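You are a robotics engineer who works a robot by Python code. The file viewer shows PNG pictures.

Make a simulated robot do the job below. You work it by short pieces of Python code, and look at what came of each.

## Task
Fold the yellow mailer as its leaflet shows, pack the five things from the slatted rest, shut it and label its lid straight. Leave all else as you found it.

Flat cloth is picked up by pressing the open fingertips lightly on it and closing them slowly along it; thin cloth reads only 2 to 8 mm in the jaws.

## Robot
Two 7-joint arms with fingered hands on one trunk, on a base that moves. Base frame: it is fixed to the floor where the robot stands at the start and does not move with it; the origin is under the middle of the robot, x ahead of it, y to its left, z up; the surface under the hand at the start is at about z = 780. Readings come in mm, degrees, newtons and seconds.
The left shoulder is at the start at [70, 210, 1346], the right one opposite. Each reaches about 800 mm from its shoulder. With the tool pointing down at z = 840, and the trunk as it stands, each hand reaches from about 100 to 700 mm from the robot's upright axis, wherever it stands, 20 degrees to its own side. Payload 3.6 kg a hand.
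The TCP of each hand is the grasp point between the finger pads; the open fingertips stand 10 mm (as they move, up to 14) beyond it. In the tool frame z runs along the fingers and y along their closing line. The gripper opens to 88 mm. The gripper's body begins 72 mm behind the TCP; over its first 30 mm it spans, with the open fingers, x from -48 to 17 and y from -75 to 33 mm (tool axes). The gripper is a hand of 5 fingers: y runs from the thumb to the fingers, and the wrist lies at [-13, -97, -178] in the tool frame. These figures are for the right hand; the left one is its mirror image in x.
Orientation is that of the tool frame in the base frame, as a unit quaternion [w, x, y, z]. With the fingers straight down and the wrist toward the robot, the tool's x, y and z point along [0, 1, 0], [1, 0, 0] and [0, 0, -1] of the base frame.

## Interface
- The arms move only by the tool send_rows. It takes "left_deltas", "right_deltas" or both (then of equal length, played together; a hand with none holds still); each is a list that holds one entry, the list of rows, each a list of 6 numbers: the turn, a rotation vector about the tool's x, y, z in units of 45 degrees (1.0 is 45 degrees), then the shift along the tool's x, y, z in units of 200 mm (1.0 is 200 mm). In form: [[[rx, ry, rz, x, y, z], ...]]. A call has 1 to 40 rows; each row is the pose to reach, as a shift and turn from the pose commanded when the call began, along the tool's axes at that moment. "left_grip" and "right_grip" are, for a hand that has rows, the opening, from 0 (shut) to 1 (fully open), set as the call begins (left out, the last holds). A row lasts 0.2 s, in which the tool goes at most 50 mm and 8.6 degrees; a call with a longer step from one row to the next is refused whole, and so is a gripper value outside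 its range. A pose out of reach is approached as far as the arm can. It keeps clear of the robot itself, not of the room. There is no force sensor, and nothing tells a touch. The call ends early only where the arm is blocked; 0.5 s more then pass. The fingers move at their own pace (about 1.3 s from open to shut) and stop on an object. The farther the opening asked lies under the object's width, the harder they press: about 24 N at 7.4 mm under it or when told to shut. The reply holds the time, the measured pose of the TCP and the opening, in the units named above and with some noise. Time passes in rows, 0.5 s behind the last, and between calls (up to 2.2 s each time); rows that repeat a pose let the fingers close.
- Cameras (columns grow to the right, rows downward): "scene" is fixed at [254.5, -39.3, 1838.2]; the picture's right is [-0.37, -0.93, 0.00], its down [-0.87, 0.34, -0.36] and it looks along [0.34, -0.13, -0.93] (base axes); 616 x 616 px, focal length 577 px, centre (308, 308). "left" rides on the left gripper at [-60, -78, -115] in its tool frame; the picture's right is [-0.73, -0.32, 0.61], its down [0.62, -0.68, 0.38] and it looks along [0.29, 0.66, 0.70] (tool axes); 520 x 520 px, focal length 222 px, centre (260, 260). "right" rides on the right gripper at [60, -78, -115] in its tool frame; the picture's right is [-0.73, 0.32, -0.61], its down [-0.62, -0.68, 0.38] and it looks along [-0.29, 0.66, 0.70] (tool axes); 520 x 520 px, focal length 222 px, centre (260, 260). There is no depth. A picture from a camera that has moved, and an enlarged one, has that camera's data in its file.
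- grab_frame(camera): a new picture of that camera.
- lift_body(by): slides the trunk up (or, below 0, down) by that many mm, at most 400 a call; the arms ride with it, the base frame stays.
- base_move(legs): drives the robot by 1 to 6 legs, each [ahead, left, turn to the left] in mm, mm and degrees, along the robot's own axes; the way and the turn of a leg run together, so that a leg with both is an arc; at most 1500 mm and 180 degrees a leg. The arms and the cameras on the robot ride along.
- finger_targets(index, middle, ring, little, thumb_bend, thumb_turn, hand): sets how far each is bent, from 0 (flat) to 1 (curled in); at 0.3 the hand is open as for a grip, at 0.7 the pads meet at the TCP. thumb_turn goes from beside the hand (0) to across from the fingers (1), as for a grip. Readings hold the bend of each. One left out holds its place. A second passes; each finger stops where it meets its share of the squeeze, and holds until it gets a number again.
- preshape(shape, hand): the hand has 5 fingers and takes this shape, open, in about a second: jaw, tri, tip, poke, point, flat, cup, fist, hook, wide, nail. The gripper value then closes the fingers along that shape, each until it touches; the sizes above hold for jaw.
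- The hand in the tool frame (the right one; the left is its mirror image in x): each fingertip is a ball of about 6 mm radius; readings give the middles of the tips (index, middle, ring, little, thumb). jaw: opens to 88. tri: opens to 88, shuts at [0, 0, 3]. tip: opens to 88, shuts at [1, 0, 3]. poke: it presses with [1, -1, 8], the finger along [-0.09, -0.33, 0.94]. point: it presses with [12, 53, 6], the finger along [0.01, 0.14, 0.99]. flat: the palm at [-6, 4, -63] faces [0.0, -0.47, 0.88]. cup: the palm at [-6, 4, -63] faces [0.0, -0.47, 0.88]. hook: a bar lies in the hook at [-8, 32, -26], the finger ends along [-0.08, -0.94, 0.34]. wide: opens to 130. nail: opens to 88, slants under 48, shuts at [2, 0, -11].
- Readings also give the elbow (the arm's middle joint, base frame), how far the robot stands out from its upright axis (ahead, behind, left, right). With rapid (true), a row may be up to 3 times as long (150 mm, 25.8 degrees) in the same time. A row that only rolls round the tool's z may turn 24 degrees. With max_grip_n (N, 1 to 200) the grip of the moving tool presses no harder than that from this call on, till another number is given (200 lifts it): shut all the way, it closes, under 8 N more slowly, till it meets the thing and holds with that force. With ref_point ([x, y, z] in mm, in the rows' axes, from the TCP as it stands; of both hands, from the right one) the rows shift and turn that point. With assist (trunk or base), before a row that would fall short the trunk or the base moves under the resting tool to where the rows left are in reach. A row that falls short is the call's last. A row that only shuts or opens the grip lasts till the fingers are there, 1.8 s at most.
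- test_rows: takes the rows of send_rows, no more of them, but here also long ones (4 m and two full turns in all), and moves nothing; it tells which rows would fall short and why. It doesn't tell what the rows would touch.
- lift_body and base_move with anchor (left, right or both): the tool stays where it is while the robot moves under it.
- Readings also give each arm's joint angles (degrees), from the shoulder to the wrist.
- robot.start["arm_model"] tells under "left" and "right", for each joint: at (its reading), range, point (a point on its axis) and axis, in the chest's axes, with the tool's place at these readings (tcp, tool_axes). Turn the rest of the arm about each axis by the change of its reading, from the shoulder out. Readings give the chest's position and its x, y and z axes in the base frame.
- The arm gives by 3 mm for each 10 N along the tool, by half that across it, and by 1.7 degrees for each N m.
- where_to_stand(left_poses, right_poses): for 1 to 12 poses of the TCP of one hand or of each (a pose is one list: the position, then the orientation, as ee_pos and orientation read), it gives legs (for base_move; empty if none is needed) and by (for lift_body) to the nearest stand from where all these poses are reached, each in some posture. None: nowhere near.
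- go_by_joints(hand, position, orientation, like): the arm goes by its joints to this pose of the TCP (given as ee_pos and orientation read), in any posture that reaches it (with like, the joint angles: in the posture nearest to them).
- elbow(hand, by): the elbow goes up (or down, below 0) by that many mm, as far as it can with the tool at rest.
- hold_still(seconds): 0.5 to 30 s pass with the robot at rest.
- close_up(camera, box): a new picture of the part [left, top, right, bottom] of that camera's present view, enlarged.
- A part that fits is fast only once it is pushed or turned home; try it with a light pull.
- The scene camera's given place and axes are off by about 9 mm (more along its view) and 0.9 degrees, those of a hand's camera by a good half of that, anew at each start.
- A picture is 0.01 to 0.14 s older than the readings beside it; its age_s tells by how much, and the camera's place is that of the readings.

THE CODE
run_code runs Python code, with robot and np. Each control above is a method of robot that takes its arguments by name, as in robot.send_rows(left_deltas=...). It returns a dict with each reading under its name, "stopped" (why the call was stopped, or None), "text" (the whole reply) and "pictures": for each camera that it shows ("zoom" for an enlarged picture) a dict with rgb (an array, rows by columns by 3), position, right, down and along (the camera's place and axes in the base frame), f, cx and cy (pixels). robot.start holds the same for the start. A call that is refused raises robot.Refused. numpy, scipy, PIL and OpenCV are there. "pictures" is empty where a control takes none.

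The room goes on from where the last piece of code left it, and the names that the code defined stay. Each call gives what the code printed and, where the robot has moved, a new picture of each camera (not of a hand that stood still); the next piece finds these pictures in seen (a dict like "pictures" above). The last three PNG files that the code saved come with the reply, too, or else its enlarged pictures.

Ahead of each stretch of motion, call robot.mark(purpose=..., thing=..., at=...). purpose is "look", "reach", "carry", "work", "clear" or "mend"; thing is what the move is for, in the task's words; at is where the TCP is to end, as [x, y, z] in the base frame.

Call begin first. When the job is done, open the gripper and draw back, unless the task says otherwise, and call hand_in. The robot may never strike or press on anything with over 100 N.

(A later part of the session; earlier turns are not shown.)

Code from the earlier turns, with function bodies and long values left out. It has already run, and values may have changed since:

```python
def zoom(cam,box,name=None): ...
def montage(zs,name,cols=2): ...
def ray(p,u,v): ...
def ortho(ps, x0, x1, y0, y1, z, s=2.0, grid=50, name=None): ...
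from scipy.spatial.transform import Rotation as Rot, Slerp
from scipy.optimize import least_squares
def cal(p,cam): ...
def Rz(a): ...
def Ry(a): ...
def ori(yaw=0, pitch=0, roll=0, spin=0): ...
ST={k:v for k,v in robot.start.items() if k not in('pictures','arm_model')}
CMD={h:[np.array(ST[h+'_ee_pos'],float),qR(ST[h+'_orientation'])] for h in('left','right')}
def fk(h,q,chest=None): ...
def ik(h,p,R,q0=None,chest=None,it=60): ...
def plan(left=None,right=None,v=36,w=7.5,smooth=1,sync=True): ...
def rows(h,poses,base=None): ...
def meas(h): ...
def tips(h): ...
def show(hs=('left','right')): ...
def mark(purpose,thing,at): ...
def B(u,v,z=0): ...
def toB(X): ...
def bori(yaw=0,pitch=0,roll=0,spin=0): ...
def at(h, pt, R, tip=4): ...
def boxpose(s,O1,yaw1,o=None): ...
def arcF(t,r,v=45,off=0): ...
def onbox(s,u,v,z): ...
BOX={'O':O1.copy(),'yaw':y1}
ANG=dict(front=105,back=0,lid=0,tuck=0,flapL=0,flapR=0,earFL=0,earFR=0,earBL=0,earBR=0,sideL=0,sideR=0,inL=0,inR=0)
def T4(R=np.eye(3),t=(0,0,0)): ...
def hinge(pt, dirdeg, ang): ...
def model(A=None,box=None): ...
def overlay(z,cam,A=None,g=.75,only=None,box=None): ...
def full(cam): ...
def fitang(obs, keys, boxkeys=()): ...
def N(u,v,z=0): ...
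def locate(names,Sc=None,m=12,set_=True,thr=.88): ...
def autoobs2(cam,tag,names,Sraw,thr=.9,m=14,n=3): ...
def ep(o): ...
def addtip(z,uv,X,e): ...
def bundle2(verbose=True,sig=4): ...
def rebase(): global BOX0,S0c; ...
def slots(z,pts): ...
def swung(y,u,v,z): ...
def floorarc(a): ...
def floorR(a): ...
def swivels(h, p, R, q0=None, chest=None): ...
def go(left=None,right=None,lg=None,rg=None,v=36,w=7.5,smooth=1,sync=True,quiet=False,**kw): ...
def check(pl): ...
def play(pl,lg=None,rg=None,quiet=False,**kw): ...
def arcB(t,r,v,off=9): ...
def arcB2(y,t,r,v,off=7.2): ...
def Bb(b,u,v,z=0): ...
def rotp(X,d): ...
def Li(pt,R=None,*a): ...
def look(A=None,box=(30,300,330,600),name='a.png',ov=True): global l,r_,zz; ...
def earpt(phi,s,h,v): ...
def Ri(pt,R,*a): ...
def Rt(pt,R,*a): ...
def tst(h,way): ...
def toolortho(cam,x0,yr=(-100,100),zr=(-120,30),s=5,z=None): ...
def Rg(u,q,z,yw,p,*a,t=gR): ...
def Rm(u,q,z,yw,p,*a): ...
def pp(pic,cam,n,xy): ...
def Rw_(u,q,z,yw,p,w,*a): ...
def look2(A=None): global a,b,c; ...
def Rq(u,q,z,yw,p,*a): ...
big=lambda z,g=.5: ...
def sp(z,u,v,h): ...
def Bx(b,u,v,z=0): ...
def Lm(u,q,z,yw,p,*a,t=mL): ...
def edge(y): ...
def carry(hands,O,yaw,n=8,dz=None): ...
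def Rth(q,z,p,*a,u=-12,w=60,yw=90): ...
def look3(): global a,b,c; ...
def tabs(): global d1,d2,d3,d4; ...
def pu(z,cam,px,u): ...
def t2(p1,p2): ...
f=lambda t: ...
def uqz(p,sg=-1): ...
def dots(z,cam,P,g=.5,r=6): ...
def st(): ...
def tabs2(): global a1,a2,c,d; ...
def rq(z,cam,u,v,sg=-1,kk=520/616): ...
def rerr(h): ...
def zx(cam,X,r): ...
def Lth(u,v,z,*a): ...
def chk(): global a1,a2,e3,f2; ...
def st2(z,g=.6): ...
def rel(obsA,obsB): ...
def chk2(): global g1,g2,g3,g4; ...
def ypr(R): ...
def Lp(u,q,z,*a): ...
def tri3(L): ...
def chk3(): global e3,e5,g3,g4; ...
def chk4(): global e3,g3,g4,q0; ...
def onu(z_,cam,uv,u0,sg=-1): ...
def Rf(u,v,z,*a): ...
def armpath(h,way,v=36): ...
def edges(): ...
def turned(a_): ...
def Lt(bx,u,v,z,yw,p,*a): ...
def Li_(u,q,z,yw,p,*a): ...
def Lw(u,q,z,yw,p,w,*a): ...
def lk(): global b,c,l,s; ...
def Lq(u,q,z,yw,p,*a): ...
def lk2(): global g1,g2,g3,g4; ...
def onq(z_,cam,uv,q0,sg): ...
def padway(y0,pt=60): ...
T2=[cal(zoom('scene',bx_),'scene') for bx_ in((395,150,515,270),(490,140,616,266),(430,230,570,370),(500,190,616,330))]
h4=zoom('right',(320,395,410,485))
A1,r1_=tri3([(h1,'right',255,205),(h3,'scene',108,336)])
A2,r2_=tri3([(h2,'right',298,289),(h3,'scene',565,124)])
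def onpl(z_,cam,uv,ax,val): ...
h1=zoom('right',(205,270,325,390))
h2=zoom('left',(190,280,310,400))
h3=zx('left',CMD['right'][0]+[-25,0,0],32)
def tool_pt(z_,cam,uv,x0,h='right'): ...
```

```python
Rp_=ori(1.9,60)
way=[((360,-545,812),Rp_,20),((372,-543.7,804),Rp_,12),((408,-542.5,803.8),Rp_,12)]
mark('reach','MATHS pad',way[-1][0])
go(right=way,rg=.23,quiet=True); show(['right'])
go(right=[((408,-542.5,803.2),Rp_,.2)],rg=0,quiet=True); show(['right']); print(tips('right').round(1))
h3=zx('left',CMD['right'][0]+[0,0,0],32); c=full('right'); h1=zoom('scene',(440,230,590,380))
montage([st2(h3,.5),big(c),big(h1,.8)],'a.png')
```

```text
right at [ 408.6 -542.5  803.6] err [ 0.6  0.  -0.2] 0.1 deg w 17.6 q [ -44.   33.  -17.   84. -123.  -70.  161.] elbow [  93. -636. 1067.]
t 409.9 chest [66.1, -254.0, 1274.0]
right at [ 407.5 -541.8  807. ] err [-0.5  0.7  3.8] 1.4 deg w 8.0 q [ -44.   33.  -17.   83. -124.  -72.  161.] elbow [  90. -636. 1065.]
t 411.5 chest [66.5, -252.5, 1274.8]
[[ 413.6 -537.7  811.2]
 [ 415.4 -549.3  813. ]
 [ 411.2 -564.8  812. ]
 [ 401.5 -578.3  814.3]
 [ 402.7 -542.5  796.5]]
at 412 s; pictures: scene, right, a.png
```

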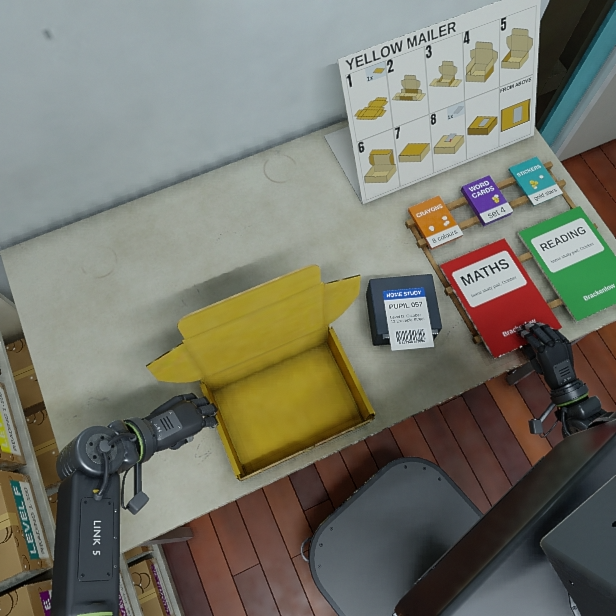

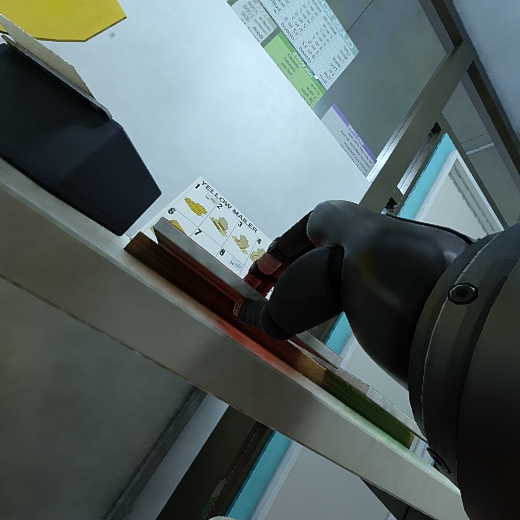

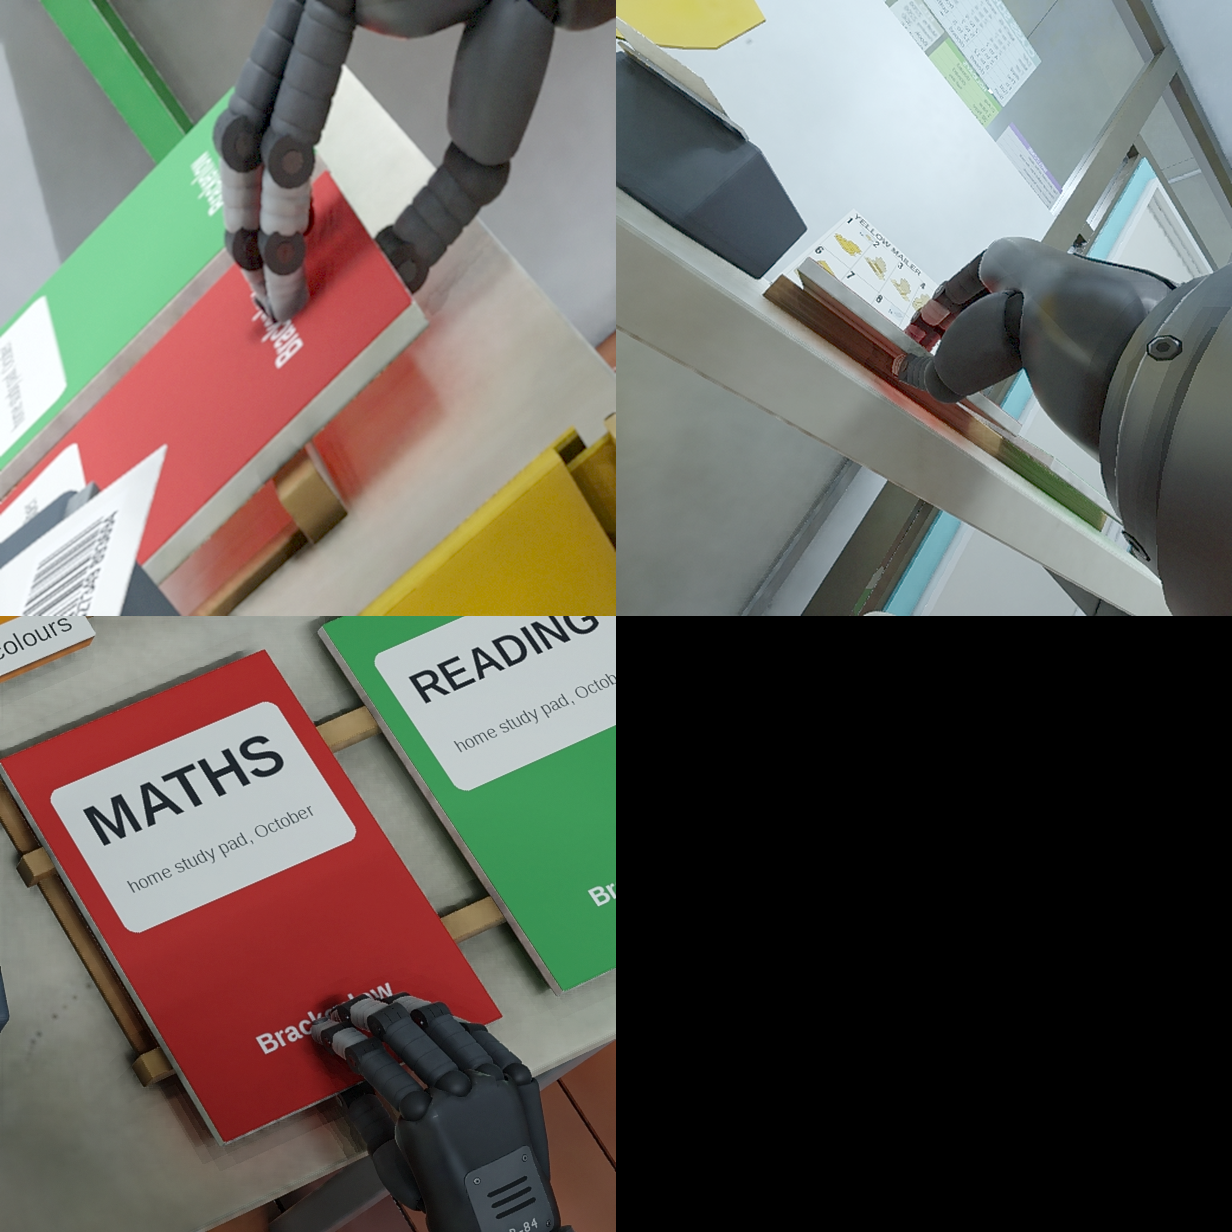

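```python
way=[((409,-542.5,830),Rp_,10),((414,-542.3,870),Rp_,16),((424,-541,925),Rp_,22),((428,-535,965),ori(5,60),24)]
mark('carry','MATHS pad',B(4,-65,88))
go(right=way,quiet=True); show(['right'])
l=full('left'); h3=zx('left',CMD['right'][0]+[60,0,-40],70); c=full('right'); h1=zoom('scene',(440,200,616,376))
montage([st2(h3,.6),big(c),big(h1,.8),big(l)],'a.png')
```

```text
right at [ 427.2 -535.2  964.8] err [-0.8 -0.2 -0.2] 0.2 deg w 5.2 q [ -67.   19.   18.  124. -138.  -37.  167.] elbow [  -7. -614. 1135.]
t 414.5 chest [65.3, -254.3, 1272.9]
at 414 s; pictures: scene, right, a.png
```

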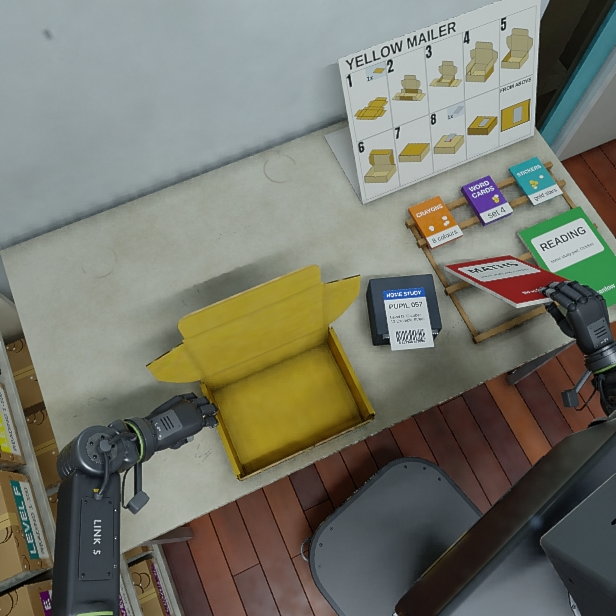

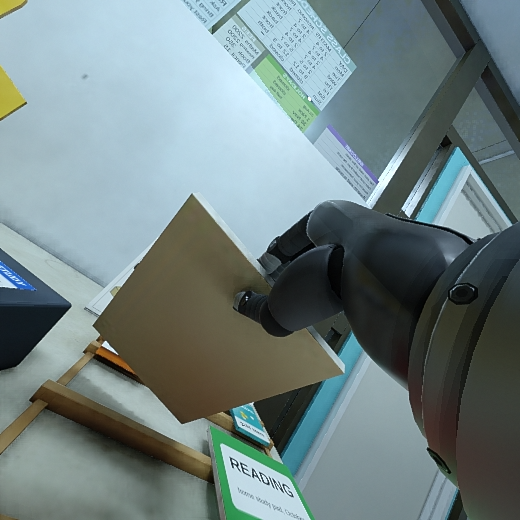

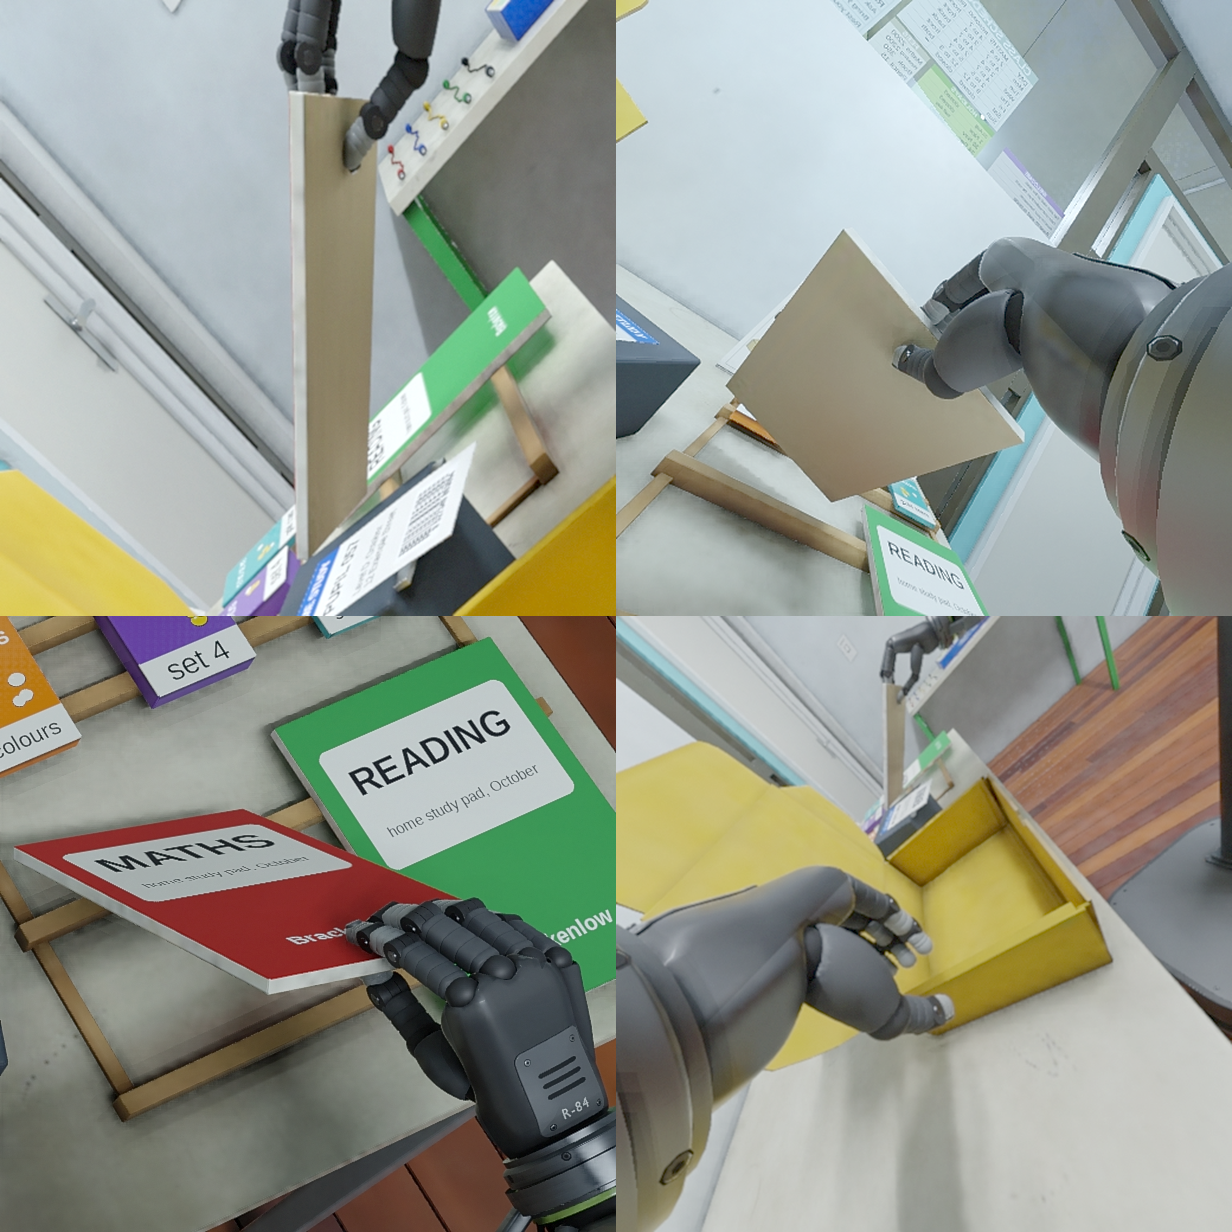

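```python
PW,PL,PT=146,207,6.8
def fitbody(obs,p0,R0):
    # obs: (pic,cam,(u,v) in a 616 picture,(x,y,z) on the body)
    def f(w):
        R=Rot.from_rotvec(w[3:]/100).as_matrix()@R0; out=[]
        for z_,cam,uv,X in obs:
            kk=z_['rgb'].shape[0]/616; o,d_=ray(cal(z_,cam),uv[0]*kk,uv[1]*kk); d_=d_/np.linalg.norm(d_); out+=list(np.cross(p0+w[:3]+R@np.array(X,float)-o,d_))
        return np.array(out)
    s_=least_squares(f,np.zeros(6)); print('res',np.linalg.norm(s_.fun.reshape(-1,3),axis=1).round(1))
    return p0+s_.x[:3],Rot.from_rotvec(s_.x[3:]/100).as_matrix()@R0
# pad frame: origin middle of the near bottom edge, x along the pad, y left, z up
K=616/520
obs=[(c,'right',(191*K,197*K),(0,73,0)),(c,'right',(340*K,375*K),(0,-73,0)),(c,'right',(183*K,422*K),(PL,-73,0)),(c,'right',(93*K,325*K),(PL,73,0)),
(h1,'scene',(272,365),(0,73,PT)),(h1,'scene',(16,232),(PL,73,PT)),(h1,'scene',(245,194),(PL,-73,PT))]
pp,Rpad=fitbody(obs,CMD['right'][0]+[-15,0,15],Ry(45))
print(pp,Rot.from_matrix(Rpad).as_euler('ZYX',degrees=True))
p,R=meas('right'); PH=(R.T@(pp-p),R.T@Rpad); print('TCP in pad',Rpad.T@(p-pp)); print([(Rpad.T@(t-pp)).round(0) for t in tips('right')])
print([(pp+Rpad@np.array(X)).round(0) for X in((PL,73,0),(PL,-73,0))])
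b=zoom('scene',(190,310,390,510)); montage([overlay(b,'scene'),big(b)],'a.png')
```

```text
res [1.8 1.9 2.4 1.9 0.5 1.6 2.5]
[ 410.7 -535.7  974.2] [ 5.7 43.6 17.6]
TCP in pad [18.4  0.2  4.7]
[array([20.,  6., 11.]), array([20., -4., 12.]), array([ 17., -21.,  12.]), array([  8., -34.,  16.]), array([21.,  1., -4.])]
[array([ 568., -450.,  847.]), array([ 552., -591.,  815.])]
at 414 s; pictures: a.png
```

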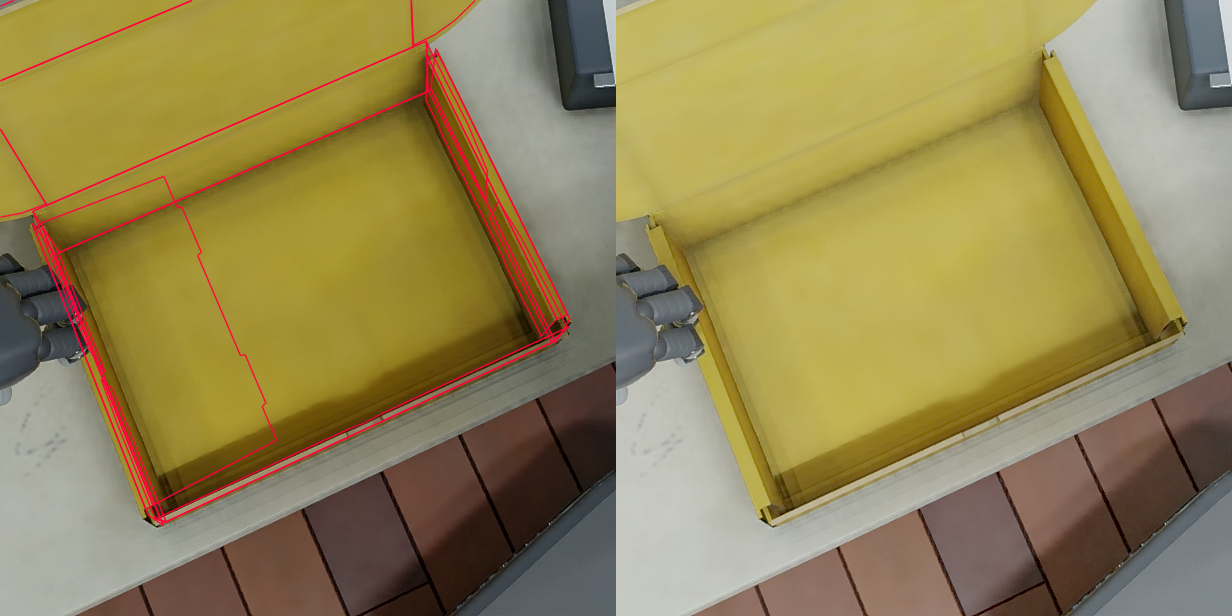

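```python
ANG.update(inL=180,topL=81,sideL=88,sideR=89)
obs=[(b,'scene',(155,526),'front',(75.5,-122,-1.2)),(b,'scene',(568,337),'front',(75.5,122,-1.2)),(b,'scene',(439,51),'sideR',(75.5,86,-1.2)),(b,'scene',(35,216),'back',(75,122,-1.2)),(b,'scene',(431,42),'back',(75,-122,-1.2)),
(b,'scene',(422,102),'floor',(80,-117,1.5)),(b,'scene',(529,338),'floor',(-79.5,-117,1.5)),(b,'scene',(30,231),'sideL',(75.5,-86,-1.2)),(b,'scene',(143,519),'sideL',(75.5,86,-1.2))]
fitang(obs,['front','back','sideL','sideR'],['x','y','yaw'])
def padpose(tau,zf,uc=4,vf=104):
    Rb_=Rz(BOX['yaw']+90)@Ry(tau); return B(uc,vf,zf)-Rb_@np.array([PL,0,0]),Rb_
def hand_from_pad(pp_,Rb_,*a):
    R=Rb_@PH[1].T; return (pp_-R@PH[0],R,*a)
def layin(z0):
    tcp_pad=-(PH[1].T@PH[0])
    w=[hand_from_pad(*padpose(44,z0+125,vf=70)),hand_from_pad(*padpose(44,z0+40,vf=100),26),hand_from_pad(*padpose(44,z0+2),14)]
    R1=w[-1][1]; y1=ypr(R1)
    for tau,pt,fr in((37,52,.85),(30,44,.65),(24,37,.5)):
        pp_,Rb_=padpose(tau,z0); w.append((pp_+Rb_@tcp_pad,bori(90+(y1[0]-90)*fr,pt,y1[2]*fr),14))
    return w
LI=layin(0)
for p,R,*_ in LI: print(toB(p).round(0),ypr(R))
p0,R0_=CMD['right']
trans=[(p0+[-10,25,45],ori(14,60)),((405,-400,1045),ori(50,60,-4)),((430,-270,1055),ori(80,60,-10))]
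tst('right',trans+LI)
pl=plan(right=trans+LI)['right']
for p,R in pl[::2]:
    P_=p+R@PH[0]; R_=R@PH[1]; print([toB(P_+R_@np.array(X)).round(0).tolist() for X in((PL,73,0),(PL,-73,0),(0,-73,0))])
```

```text
{'front': 85.0, 'back': 86.3, 'sideL': 89.7, 'sideR': 88.9} {'O': array([451.3, -84.6, 782.4]), 'yaw': np.float64(1.8933896400673444), 'tilt': 0, 'roll': 0} res [0.6 1.  1.  1.7 3.4 0.8 5.1 2.7 0.4]
[  4. -62. 259.] [121.3  56.2 -23. ]
[  4. -32. 174.] [121.3  56.2 -23. ]
[  4. -28. 136.] [121.3  56.2 -23. ]
[  4. -44. 117.] [116.6  52.  -19.6]
[  4. -57.  98.] [110.3  44.  -15. ]
[  4. -66.  81.] [105.7  37.  -11.5]
26 1 ['right hand would fall short: row 1, 2, 3, 4, 5, 6, 7, 8, 9, 10, 14, 15, 16 (row 1: joint 1, 7 at its end (1 is at the shoulder); short by 8.0 mm and 1.0 degrees; another posture of the arm reaches the last pose; with assist the robot looks for a place from which the rows are in reach)']
[[98.0, -353.0, 81.0], [84.0, -495.0, 49.0], [-65.0, -512.0, 191.0]]
[[66.0, -281.0, 118.0], [86.0, -422.0, 87.0], [-55.0, -473.0, 230.0]]
[[29.0, -206.0, 133.0], [85.0, -337.0, 105.0], [-40.0, -421.0, 247.0]]
[[-5.0, -134.0, 145.0], [83.0, -248.0, 119.0], [-19.0, -359.0, 261.0]]
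[[-23.0, -59.0, 149.0], [89.0, -150.0, 127.0], [11.0, -280.0, 268.0]]
[[-42.0, 0.0, 146.0], [89.0, -61.0, 130.0], [39.0, -204.0, 271.0]]
[[-59.0, 43.0, 134.0], [84.0, 17.0, 128.0], [63.0, -132.0, 270.0]]
[[-69.0, 75.0, 112.0], [77.0, 75.0, 112.0], [77.0, -74.0, 255.0]]
[[-69.0, 92.0, 63.0], [77.0, 92.0, 63.0], [77.0, -57.0, 207.0]]
[[-69.0, 102.0, 25.0], [77.0, 102.0, 25.0], [77.0, -47.0, 169.0]]
[[-68.0, 99.0, -4.0], [78.0, 98.0, -4.0], [77.0, -48.0, 143.0]]
[[-62.0, 69.0, -41.0], [84.0, 61.0, -39.0], [76.0, -67.0, 123.0]]
[[-56.0, 28.0, -83.0], [90.0, 13.0, -80.0], [75.0, -84.0, 103.0]]
at 414 s; pictures: scene
```

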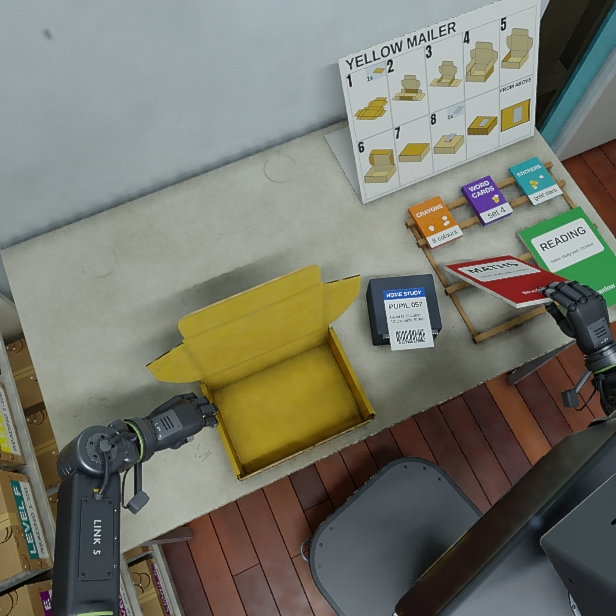

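```python
import inspect
print(PH)
print(CMD)
p=robot.grab_frame(camera='scene')
from PIL import Image
Image.fromarray(p['pictures']['scene']['rgb']).resize((1232,1232),Image.LANCZOS).save('s.png')
print(p['text'][:1500])
```

```text
(array([  1. ,  -0.1, -18.9]), array([[ 0. ,  1. , -0.3],
       [-0.2,  0.3,  0.9],
       [ 1. ,  0.1,  0.2]]))
{'left': [array([446.8,  63.9, 902.4]), array([[ 1. ,  0.2,  0. ],
       [ 0.2, -1. , -0.2],
       [ 0. ,  0.2, -1. ]])], 'right': [array([ 428., -535.,  965.]), array([[-0.1,  0.5,  0.9],
       [ 1. ,  0. ,  0.1],
       [ 0. ,  0.9, -0.5]])]}
taken
at 414 s; pictures: s.png
```

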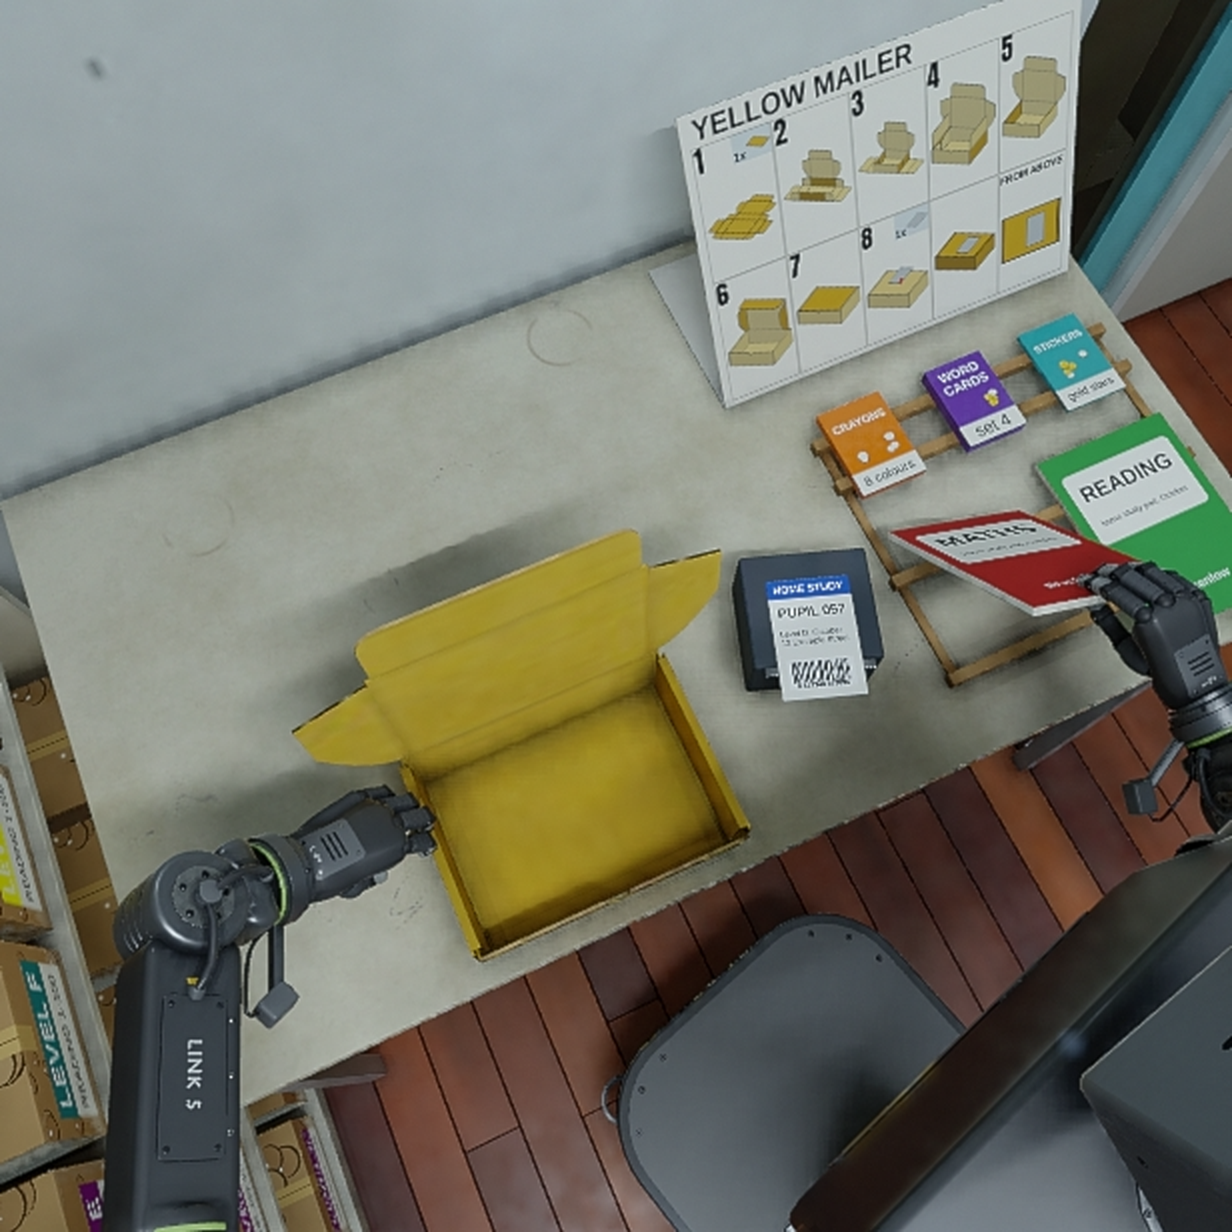

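```python
np.set_printoptions(precision=2,suppress=True,linewidth=170)
print(PL, PH)
am=robot.start['arm_model']['right']
print(am)
print({k:v for k,v in ST.items() if 'right' in k or 'chest' in k or 'base' in k})
for w_ in layin(0): print(toB(w_[0]),np.round(ypr(w_[1]),1))
```

```text
207 (array([  1.03,  -0.09, -18.93]), array([[ 0.01,  0.96, -0.3 ],
       [-0.23,  0.29,  0.93],
       [ 0.97,  0.06,  0.23]]))
{'at': [49.62, 43.19, -74.97, 112.65, 23.44, -74.41, 71.54], 'range': [[-66.0, 170.0], [-23.0, 147.0], [-147.0, 147.0], [2.0, 144.0], [-164.0, 164.0], [-81.0, 81.0], [-172.0, 172.0]], 'point': [[66.9, -142.3, 0.3], [66.9, -210.2, 0.3], [118.2, -273.2, -43.0], [257.2, -399.7, -150.9], [317.5, -325.1, -168.9], [397.9, -144.2, -174.9], [431.2, -144.3, -218.7]], 'axis': [[0.0, -1.0, 0.0], [-0.6461, 0.0, -0.7633], [0.5565, -0.6845, -0.471], [0.4885, -0.189, 0.8518], [0.406, 0.9134, -0.0302], [0.7555, -0.3168, 0.5735], [0.6044, -0.0008, -0.7967]], 'slides': [False, False, False, False, False, False, False], 'tcp': [495.4, -131.8, -352.4], 'tool_axes': [[0.0007, 1.0, -0.0005], [1.0, -0.0007, 0.0033], [0.0033, -0.0005, -1.0]]}
{'right_ee_pos': [427.2, -535.2, 964.8], 'right_orientation': [0.337, 0.584, 0.64, 0.369], 'right_width': 5.2, 'right_shape': 'jaw', 'right_bend': [0.69, 0.71, 0.72, 0.71, 0.64, 1.0], 'right_fingertips': [[3.8, 6.7, 3.4], [-6.2, 4.8, 2.4], [-22.8, 0.6, -0.8], [-36.3, 2.7, -9.8], [3.0, -8.4, 0.8]], 'right_joint angles': [-66.7, 18.9, 17.6, 124.0, -137.5, -37.0, 166.6], 'right_elbow': [-7.0, -613.6, 1135.4], 'chest position': [65.3, -254.3, 1272.9], 'chest axes': [[0.9509, 0.3094, -0.0009], [-0.3094, 0.9509, -0.0001], [0.0008, 0.0004, 1.0]], "right joints allow a turn about the tool's z of": [50.0, -10.0], 'stopped in row 1 (right hand)': 'the arm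 was blocked; the commanded pose is now the measured one'}
[  3.75 -62.44 259.39] [121.3  56.2 -23. ]
[  3.75 -32.44 174.39] [121.3  56.2 -23. ]
[  3.75 -28.44 136.39] [121.3  56.2 -23. ]
[  3.75 -43.83 117.25] [116.6  52.  -19.6]
[  3.75 -57.02  98.36] [110.3  44.  -15. ]
[  3.75 -66.42  80.99] [105.7  37.  -11.5]
at 414 s; pictures: none, as the robot has not moved
```

```python
p0=CMD['right'][0]
def tst2(h,way):
    pl=plan(**{h:way}); n=len(pl[h]); s=int(np.ceil(n/40))
    r=robot.test_rows(**{h+'_deltas':[rows(h,pl[h][::-1][::s][::-1])]}); 
    print(n,s,[x[:600] for x in r['text'].split('\n') if 'fingertips' not in x]); return r
def padc(p,R):
    pp=p+R@PH[0]; Rb=R@PH[1]
    return np.array([pp+Rb@np.array([a,b,0]) for a in(0,PL) for b in(-73,73)])
print(padc(*CMD['right']))
for tau in(44,52,60,68):
    hp=hand_from_pad(*padpose(tau,2)); print(tau,toB(hp[0]),ypr(hp[1]))
for name,way in dict(
  a=[(p0+[0,25,50],ori(14,52)),((415,-400,1065),ori(50,48,-4)),((440,-250,1075),ori(85,45,-10)),hand_from_pad(*padpose(58,100,vf=85)),hand_from_pad(*padpose(58,2))],
  b=[(p0+[12,25,45],ori(10,58)),((420,-400,1050),ori(45,58,0)),((440,-250,1065),ori(85,52,-5)),hand_from_pad(*padpose(52,100,vf=85)),hand_from_pad(*padpose(52,2))],
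  ).items():
    print(name); r=tst2('right',way)
    for q,e,a_,el,wr in armpath('right',way)[::3]: print(q.round(0),round(e,1),round(a_,1),el.round(0),wr.round(0))
```

```text
[[ 403.09 -606.13  958.39]
 [ 419.98 -464.69  990.38]
 [ 552.34 -591.68  815.69]
 [ 569.23 -450.24  847.68]]
44 [  3.75 -28.44 136.39] [121.3  56.2 -23. ]
52 [  3.75  -8.45 153.52] [116.3  49.1 -16.7]
60 [  3.75  13.73 167.69] [112.9  41.9 -11.9]
68 [  3.75  37.67 178.64] [110.6  34.4  -8.2]
a
19 1 ['right hand would fall short: row 1, 2, 3, 4, 5, 6, 7, 8, 9, 10, 11, 12, 15, 16, 17, 18, 19 (row 1: joint 1, 7 at its end (1 is at the shoulder); short by 7.0 mm and 1.0 degrees; another posture of the arm reaches the last pose; with assist the robot looks for a place from which the rows are in reach)']
[ -65.   22.   19.  129. -132.  -34.  163.] 32.7 5.4 [   2. -627. 1129.] [ 253. -559.  995.]
[ -65.   30.   31.  143. -139.  -21.  171.] 94.5 19.4 [  33. -661. 1141.] [ 301. -555. 1088.]
[ -65.   43.   47.  143. -138.  -18.  171.] 167.4 35.9 [  91. -704. 1166.] [ 354. -575. 1152.]
[ -56.   80.   17.  143. -110.  -10.  157.] 17.9 2.1 [ 268. -729. 1225.] [ 381. -480. 1121.]
[-63. 137.  20. 131. -90. -45. 159.] 0.0 0.0 [ 465. -556. 1353.] [ 450. -380. 1120.]
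[ -65.  146.   31.  111. -104.  -45.  171.] 100.2 16.6 [ 480. -508. 1362.] [ 542. -317. 1149.]
[ -65.  146.   30.  106. -101.  -51.  168.] 212.2 24.0 [ 480. -509. 1361.] [ 568. -326. 1150.]
b
19 1 ['right hand would fall short: row 2, 3, 4, 5, 6, 7, 8, 9, 10, 11, 12, 16, 17, 18, 19 (row 2: joint 1, 7 at its end (1 is at the shoulder); short by 21.0 mm and 3.0 degrees; another posture of the arm reaches the last pose; with assist the robot looks for a place from which the rows are in reach)']
[ -65.   23.   17.  128. -130.  -36.  161.] 23.5 3.8 [   4. -629. 1130.] [ 250. -557.  988.]
[ -65.   31.   23.  138. -140.  -29.  171.] 58.5 11.0 [  35. -661. 1140.] [ 289. -547. 1049.]
[ -65.   50.   26.  143. -142.  -31.  171.] 92.0 21.4 [ 117. -713. 1170.] [ 334. -531. 1094.]
[ -59.   84.   10.  139. -123.  -28.  169.] 0.0 0.0 [ 279. -727. 1233.] [ 372. -492. 1086.]
[-65. 139.  13. 127. -97. -59. 163.] 7.8 1.2 [ 470. -549. 1348.] [ 455. -403. 1095.]
[ -65.  146.   27.  110. -105.  -55.  171.] 113.7 15.7 [ 480. -509. 1361.] [ 547. -332. 1138.]
[ -65.  146.   26.  104. -103.  -61.  165.] 229.2 26.5 [ 480. -510. 1360.] [ 574. -343. 1139.]
at 414 s; pictures: scene
```

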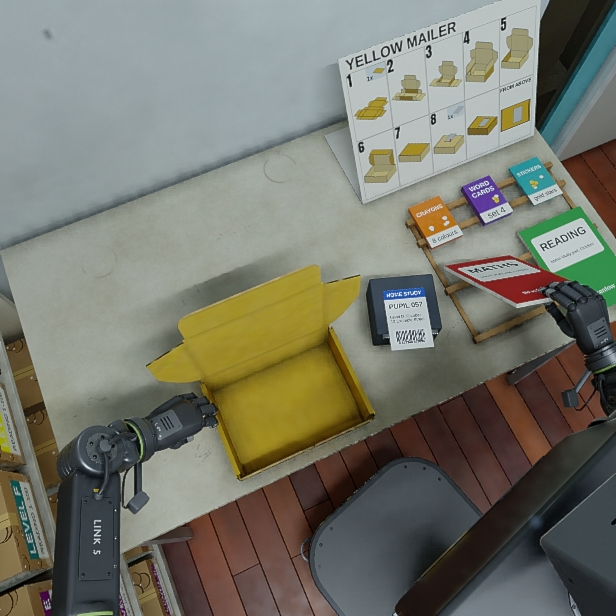

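```python
DZ=125
def sh(way,dz): return [(np.array(w[0],float)-[0,0,dz],*w[1:]) for w in way]
def fin(tau0,z0=0,fr0=1):
    tcp_pad=-(PH[1].T@PH[0])
    w=[hand_from_pad(*padpose(tau0,z0+100,vf=85)),hand_from_pad(*padpose(tau0,z0+35,vf=100),26),hand_from_pad(*padpose(tau0,z0+2),14)]
    y1=ypr(w[-1][1])
    for f_ in(.33,.66,1):
        tau=tau0+(24-tau0)*f_; pt=y1[1]+(37-y1[1])*f_; fr=1-.5*f_
        pp_,Rb_=padpose(tau,z0); w.append((pp_+Rb_@tcp_pad,bori(90+(y1[0]-90)*fr,pt,y1[2]*fr),14))
    return w
for name,way in dict(
  a=[((425,-400,1075),ori(40,55,-2)),((430,-250,1075),ori(80,50,-8))]+fin(52),
  b=[((425,-400,1075),ori(40,52,-2)),((430,-250,1075),ori(80,45,-8))]+fin(60),
  ).items():
    print(name); w2=sh(way,DZ); r=tst2('right',w2)
    for q,e,a_,el,wr in armpath('right',w2)[::2]: print(q.round(0),round(e,1),round(a_,1),el.round(0),wr.round(0))
```

```text
a
27 1 ['right hand would fall short: row 15, 16, 17, 18, 19, 20, 21, 22, 23, 24, 25, 26, 27 (row 15: joint 3, 7 at its end (1 is at the shoulder); short by 9.0 mm and 2.0 degrees; another posture of the arm reaches the last pose; with assist the robot looks for a place from which the rows are in reach)']
[ -65.   27.   13.  124. -130.  -41.  160.] 21.1 3.3 [  18. -644. 1133.] [ 246. -558.  971.]
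[ -65.   45.    4.  125. -124.  -46.  154.] 20.2 3.1 [  88. -698. 1155.] [ 260. -548.  973.]
[ -57.   67.  -14.  125. -115.  -52.  146.] 0.0 0.0 [ 193. -727. 1180.] [ 273. -536.  973.]
[ -35.   72.  -32.  126. -117.  -42.  148.] 0.0 0.0 [ 242. -719. 1168.] [ 311. -508.  978.]
[  -7.   71.  -52.  124. -124.  -30.  157.] 0.0 0.0 [ 285. -701. 1149.] [ 357. -469.  986.]
[  38.   64.  -92.  117. -129.  -28.  166.] 0.0 0.0 [ 367. -655. 1147.] [ 411. -419.  981.]
[  70.   44. -128.  102. -123.  -42.  171.] 0.0 0.0 [ 461. -554. 1177.] [ 470. -356.  962.]
[  79.   21. -146.   84. -115.  -59.  171.] 7.8 5.3 [ 492. -438. 1194.] [ 514. -295.  939.]
[  71.   15. -146.   71. -114.  -63.  171.] 13.7 7.4 [ 477. -411. 1153.] [ 514. -282.  893.]
[  65.   12. -146.   62. -114.  -66.  171.] 17.6 9.7 [ 462. -397. 1126.] [ 514. -276.  864.]
[  63.   13. -146.   60. -115.  -64.  171.] 17.5 9.7 [ 457. -403. 1116.] [ 510. -288.  852.]
[  62.   15. -146.   61. -115.  -61.  171.] 16.2 9.0 [ 455. -413. 1111.] [ 504. -305.  844.]
[  60.   16. -146.   60. -114.  -58.  171.] 15.9 8.9 [ 452. -420. 1104.] [ 498. -318.  834.]
[  59.   16. -146.   59. -113.  -56.  171.] 16.5 9.3 [ 447. -422. 1098.] [ 494. -325.  826.]
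b
29 1 ['right hand would fall short: row 15, 16, 17, 18, 19, 20, 21, 22, 23, 24, 25, 26, 27, 28, 29 (row 15: joint 3, 7 at its end (1 is at the shoulder); short by 10.0 mm and 2.0 degrees; another posture of the arm reaches the last pose; with assist the robot looks for a place from which the rows are in reach)']
[ -65.   27.   14.  125. -130.  -40.  160.] 21.6 3.4 [  17. -643. 1133.] [ 246. -558.  972.]
[ -65.   43.    6.  126. -125.  -42.  154.] 25.5 3.9 [  79. -693. 1152.] [ 264. -546.  979.]
[ -62.   63.   -7.  127. -115.  -44.  147.] 0.0 0.0 [ 171. -726. 1179.] [ 273. -535.  983.]
[ -40.   72.  -25.  128. -113.  -37.  145.] 0.0 0.0 [ 236. -722. 1174.] [ 312. -506.  991.]
[ -12.   71.  -45.  127. -119.  -22.  152.] 0.0 0.0 [ 278. -704. 1152.] [ 357. -466. 1001.]
[  35.   66.  -87.  121. -123.  -18.  161.] 0.0 0.0 [ 362. -661. 1150.] [ 409. -412. 1003.]
[  74.   46. -126.  108. -117.  -30.  168.] 0.0 0.0 [ 463. -560. 1192.] [ 465. -342.  996.]
[  87.   19. -146.   92. -109.  -48.  171.] 14.6 6.4 [ 499. -424. 1234.] [ 512. -265.  988.]
[  79.   14. -146.   80. -110.  -52.  171.] 19.4 8.1 [ 489. -398. 1192.] [ 512. -250.  941.]
[  73.   11. -146.   72. -111.  -54.  171.] 22.7 9.9 [ 478. -385. 1164.] [ 512. -244.  910.]
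[  70.   11. -146.   69. -111.  -54.  171.] 23.1 10.2 [ 472. -390. 1149.] [ 510. -255.  891.]
[  68.   14. -146.   68. -112.  -54.  171.] 22.0 9.7 [ 470. -404. 1139.] [ 507. -277.  878.]
[  65.   15. -146.   66. -113.  -55.  171.] 21.5 9.8 [ 464. -413. 1127.] [ 503. -296.  861.]
[  62.   16. -146.   62. -113.  -55.  171.] 21.9 10.6 [ 456. -418. 1111.] [ 499. -311.  843.]
[  59.   15. -146.   59. -113.  -56.  171.] 22.4 11.6 [ 448. -420. 1099.] [ 496. -321.  828.]
at 414 s; pictures: scene
```

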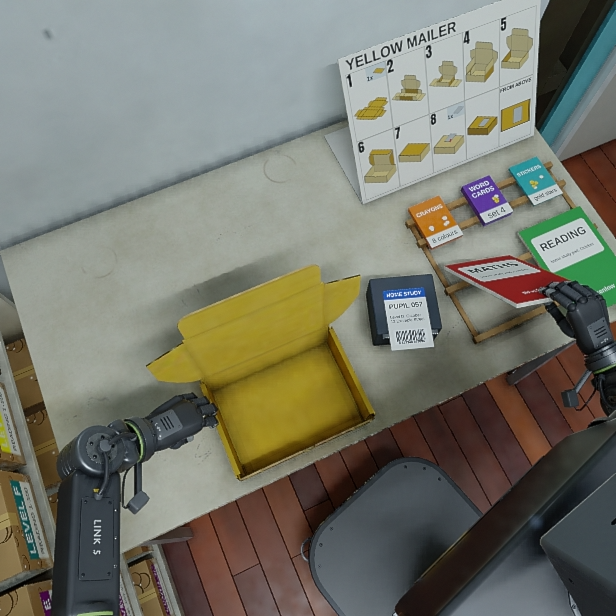

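```python
q0=np.array(ST['right_joint angles'])
def simj(q0,q1,dz,n=10):
    for t in np.linspace(0,1,n+1):
        q=q0*(1-t)+q1*t; P,R,pts,ax=fk('right',q); P=P+[0,0,dz]; c=padc(P,R); Rb=R@PH[1]
        print('%.1f'%t,P.round(0),'toolz',R[:,2].round(2),'far',c[2].round(0),c[3].round(0),'near',c[0].round(0),c[1].round(0))
for dz in(0,125):
  for tau in (52,):
    W=fin(tau); 
    tp=hand_from_pad(*padpose(tau,135,uc=-20,vf=20))
    q1,e,a_,pts=ik('right',tp[0]-[0,0,dz],tp[1],[60,50,-90,100,60,50,-20])
    print('dz',dz,'target',tp[0].round(0),ypr(tp[1]),q1.round(0),e,a_)
    simj(q0,q1,dz)
    q=q1
    for w_ in W:
        q,e,a_,pts=ik('right',w_[0]-[0,0,dz],w_[1],q); print('  ',q.round(0),round(e,1),round(a_,1),(pts[3]+[0,0,dz]).round(0),(pts[5]+[0,0,dz]).round(0))
```

```text
dz 0 target [ 434. -178. 1069.] [116.3  49.1 -16.7] [  85.   60. -118.  121.   25.   31.   29.] 1.530555893832145e-13 2.393720627259248e-14
0.0 [ 426. -536.  965.] toolz [ 0.86  0.08 -0.5 ] far [ 550. -592.  816.] [ 567. -451.  848.] near [ 401. -607.  959.] [ 417. -466.  991.]
0.1 [ 477. -446.  948.] toolz [ 0.82  0.24 -0.52] far [ 596. -464.  785.] [ 603. -329.  842.] near [ 457. -517.  929.] [ 465. -383.  986.]
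0.2 [ 507. -340.  954.] toolz [ 0.72  0.46 -0.52] far [ 617. -315.  786.] [ 601. -189.  857.] near [ 501. -411.  928.] [ 485. -284. 1000.]
0.3 [ 507. -237.  977.] toolz [ 0.56  0.66 -0.5 ] far [ 604. -177.  810.] [554. -63. 885.] near [ 521. -306.  949.] [ 470. -191. 1025.]
0.4 [ 479. -156. 1003.] toolz [ 0.36  0.79 -0.5 ] far [562. -73. 838.] [475.  22. 907.] near [ 515. -218.  978.] [ 428. -123. 1047.]
0.5 [ 437. -108. 1019.] toolz [ 0.16  0.84 -0.52] far [509. -11. 857.] [391.  56. 911.] near [ 492. -158. 1002.] [ 374.  -90. 1057.]
0.6 [ 400.  -93. 1025.] toolz [-0.    0.82 -0.57] far [462.  11. 862.] [325.  47. 899.] near [ 467. -127. 1017.] [ 331.  -91. 1054.]
0.7 [ 379. -103. 1025.] toolz [-0.11  0.78 -0.62] far [434.   4. 861.] [290.  13. 885.] near [ 452. -122. 1025.] [ 308. -113. 1048.]
0.8 [ 379. -125. 1028.] toolz [-0.17  0.74 -0.66] far [431. -17. 865.] [286. -25. 879.] near [ 454. -135. 1034.] [ 309. -143. 1047.]
0.9 [ 399. -152. 1042.] toolz [-0.16  0.73 -0.66] far [455. -41. 882.] [309. -54. 889.] near [ 473. -159. 1051.] [ 328. -172. 1058.]
1.0 [ 434. -178. 1069.] toolz [-0.09  0.77 -0.63] far [504. -63. 917.] [358. -68. 917.] near [ 508. -190. 1081.] [ 362. -195. 1081.]
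   [  78.   46. -113.  108.   31.   30.   24.] 0.0 0.0 [ 470. -556. 1213.] [ 514. -302. 1074.]
   [  69.   39. -112.   97.   30.   34.   19.] 0.0 0.0 [ 469. -527. 1171.] [ 513. -287. 1009.]
   [  65.   36. -112.   91.   30.   37.   17.] 0.0 0.0 [ 466. -513. 1151.] [ 513. -283.  976.]
   [  64.   39. -113.   93.   30.   33.   16.] 0.0 0.0 [ 461. -529. 1152.] [ 506. -304.  969.]
   [  63.   41. -114.   94.   30.   30.   16.] 0.0 0.0 [ 456. -540. 1150.] [ 499. -321.  960.]
   [  61.   42. -115.   93.   31.   26.   15.] 0.0 0.0 [ 451. -545. 1144.] [ 492. -332.  947.]
dz 125 target [ 434. -178. 1069.] [116.3  49.1 -16.7] [  67.   50. -118.  102.   28.   40.   14.] 1.797546735911271e-13 5.1233288273071025e-14
0.0 [ 426. -536. 1090.] toolz [ 0.86  0.08 -0.5 ] far [ 550. -592.  941.] [ 567. -451.  973.] near [ 401. -607. 1084.] [ 417. -466. 1116.]
0.1 [ 463. -455. 1047.] toolz [ 0.79  0.21 -0.58] far [ 570. -481.  877.] [ 583. -345.  928.] near [ 441. -526. 1033.] [ 454. -390. 1083.]
0.2 [ 482. -351. 1025.] toolz [ 0.66  0.4  -0.63] far [ 572. -342.  844.] [ 564. -210.  906.] near [ 473. -424. 1006.] [ 466. -292. 1068.]
0.3 [ 475. -246. 1025.] toolz [ 0.48  0.59 -0.65] far [ 548. -207.  840.] [507. -84. 908.] near [ 486. -317. 1004.] [ 445. -195. 1071.]
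0.4 [ 444. -161. 1036.] toolz [ 0.28  0.72 -0.64] far [ 504. -101.  852.] [424.   2. 918.] near [ 477. -226. 1015.] [ 397. -123. 1081.]
0.5 [ 400. -110. 1046.] toolz [ 0.08  0.77 -0.64] far [451. -33. 866.] [338.  39. 924.] near [ 454. -160. 1029.] [ 341.  -88. 1087.]
0.6 [ 362.  -92. 1050.] toolz [-0.08  0.76 -0.64] far [405.  -3. 873.] [272.  34. 920.] near [ 429. -125. 1039.] [ 296.  -88. 1085.]
0.7 [ 342.  -99. 1049.] toolz [-0.19  0.74 -0.65] far [380.  -0. 876.] [238.   7. 912.] near [ 416. -117. 1044.] [ 274. -110. 1079.]
0.8 [ 347. -120. 1049.] toolz [-0.24  0.72 -0.65] far [384. -14. 881.] [241. -26. 906.] near [ 423. -129. 1049.] [ 279. -140. 1074.]
0.9 [ 379. -147. 1054.] toolz [-0.21  0.73 -0.65] far [424. -35. 892.] [280. -51. 907.] near [ 454. -154. 1059.] [ 310. -170. 1074.]
1.0 [ 434. -178. 1069.] toolz [-0.09  0.77 -0.63] far [504. -63. 917.] [358. -68. 917.] near [ 508. -190. 1081.] [ 362. -195. 1081.]
   [  63.   36. -115.   87.   31.   42.   15.] 0.0 0.0 [ 461. -515. 1268.] [ 514. -302. 1074.]
   [  55.   27. -115.   70.   30.   49.   14.] 0.0 0.0 [ 447. -472. 1226.] [ 513. -287. 1009.]
   [  51.   22. -115.   59.   30.   54.   14.] 0.0 0.0 [ 433. -448. 1205.] [ 513. -283.  976.]
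   [  50.   24. -116.   61.   30.   51.   13.] 0.0 0.0 [ 431. -463. 1203.] [ 506. -304.  969.]
   [  49.   26. -116.   61.   31.   47.   13.] 0.0 0.0 [ 427. -472. 1200.] [ 499. -321.  960.]
   [  47.   25. -117.   59.   32.   44.   13.] 0.0 0.0 [ 421. -474. 1193.] [ 492. -332.  947.]
at 414 s; pictures: none, as the robot has not moved
```

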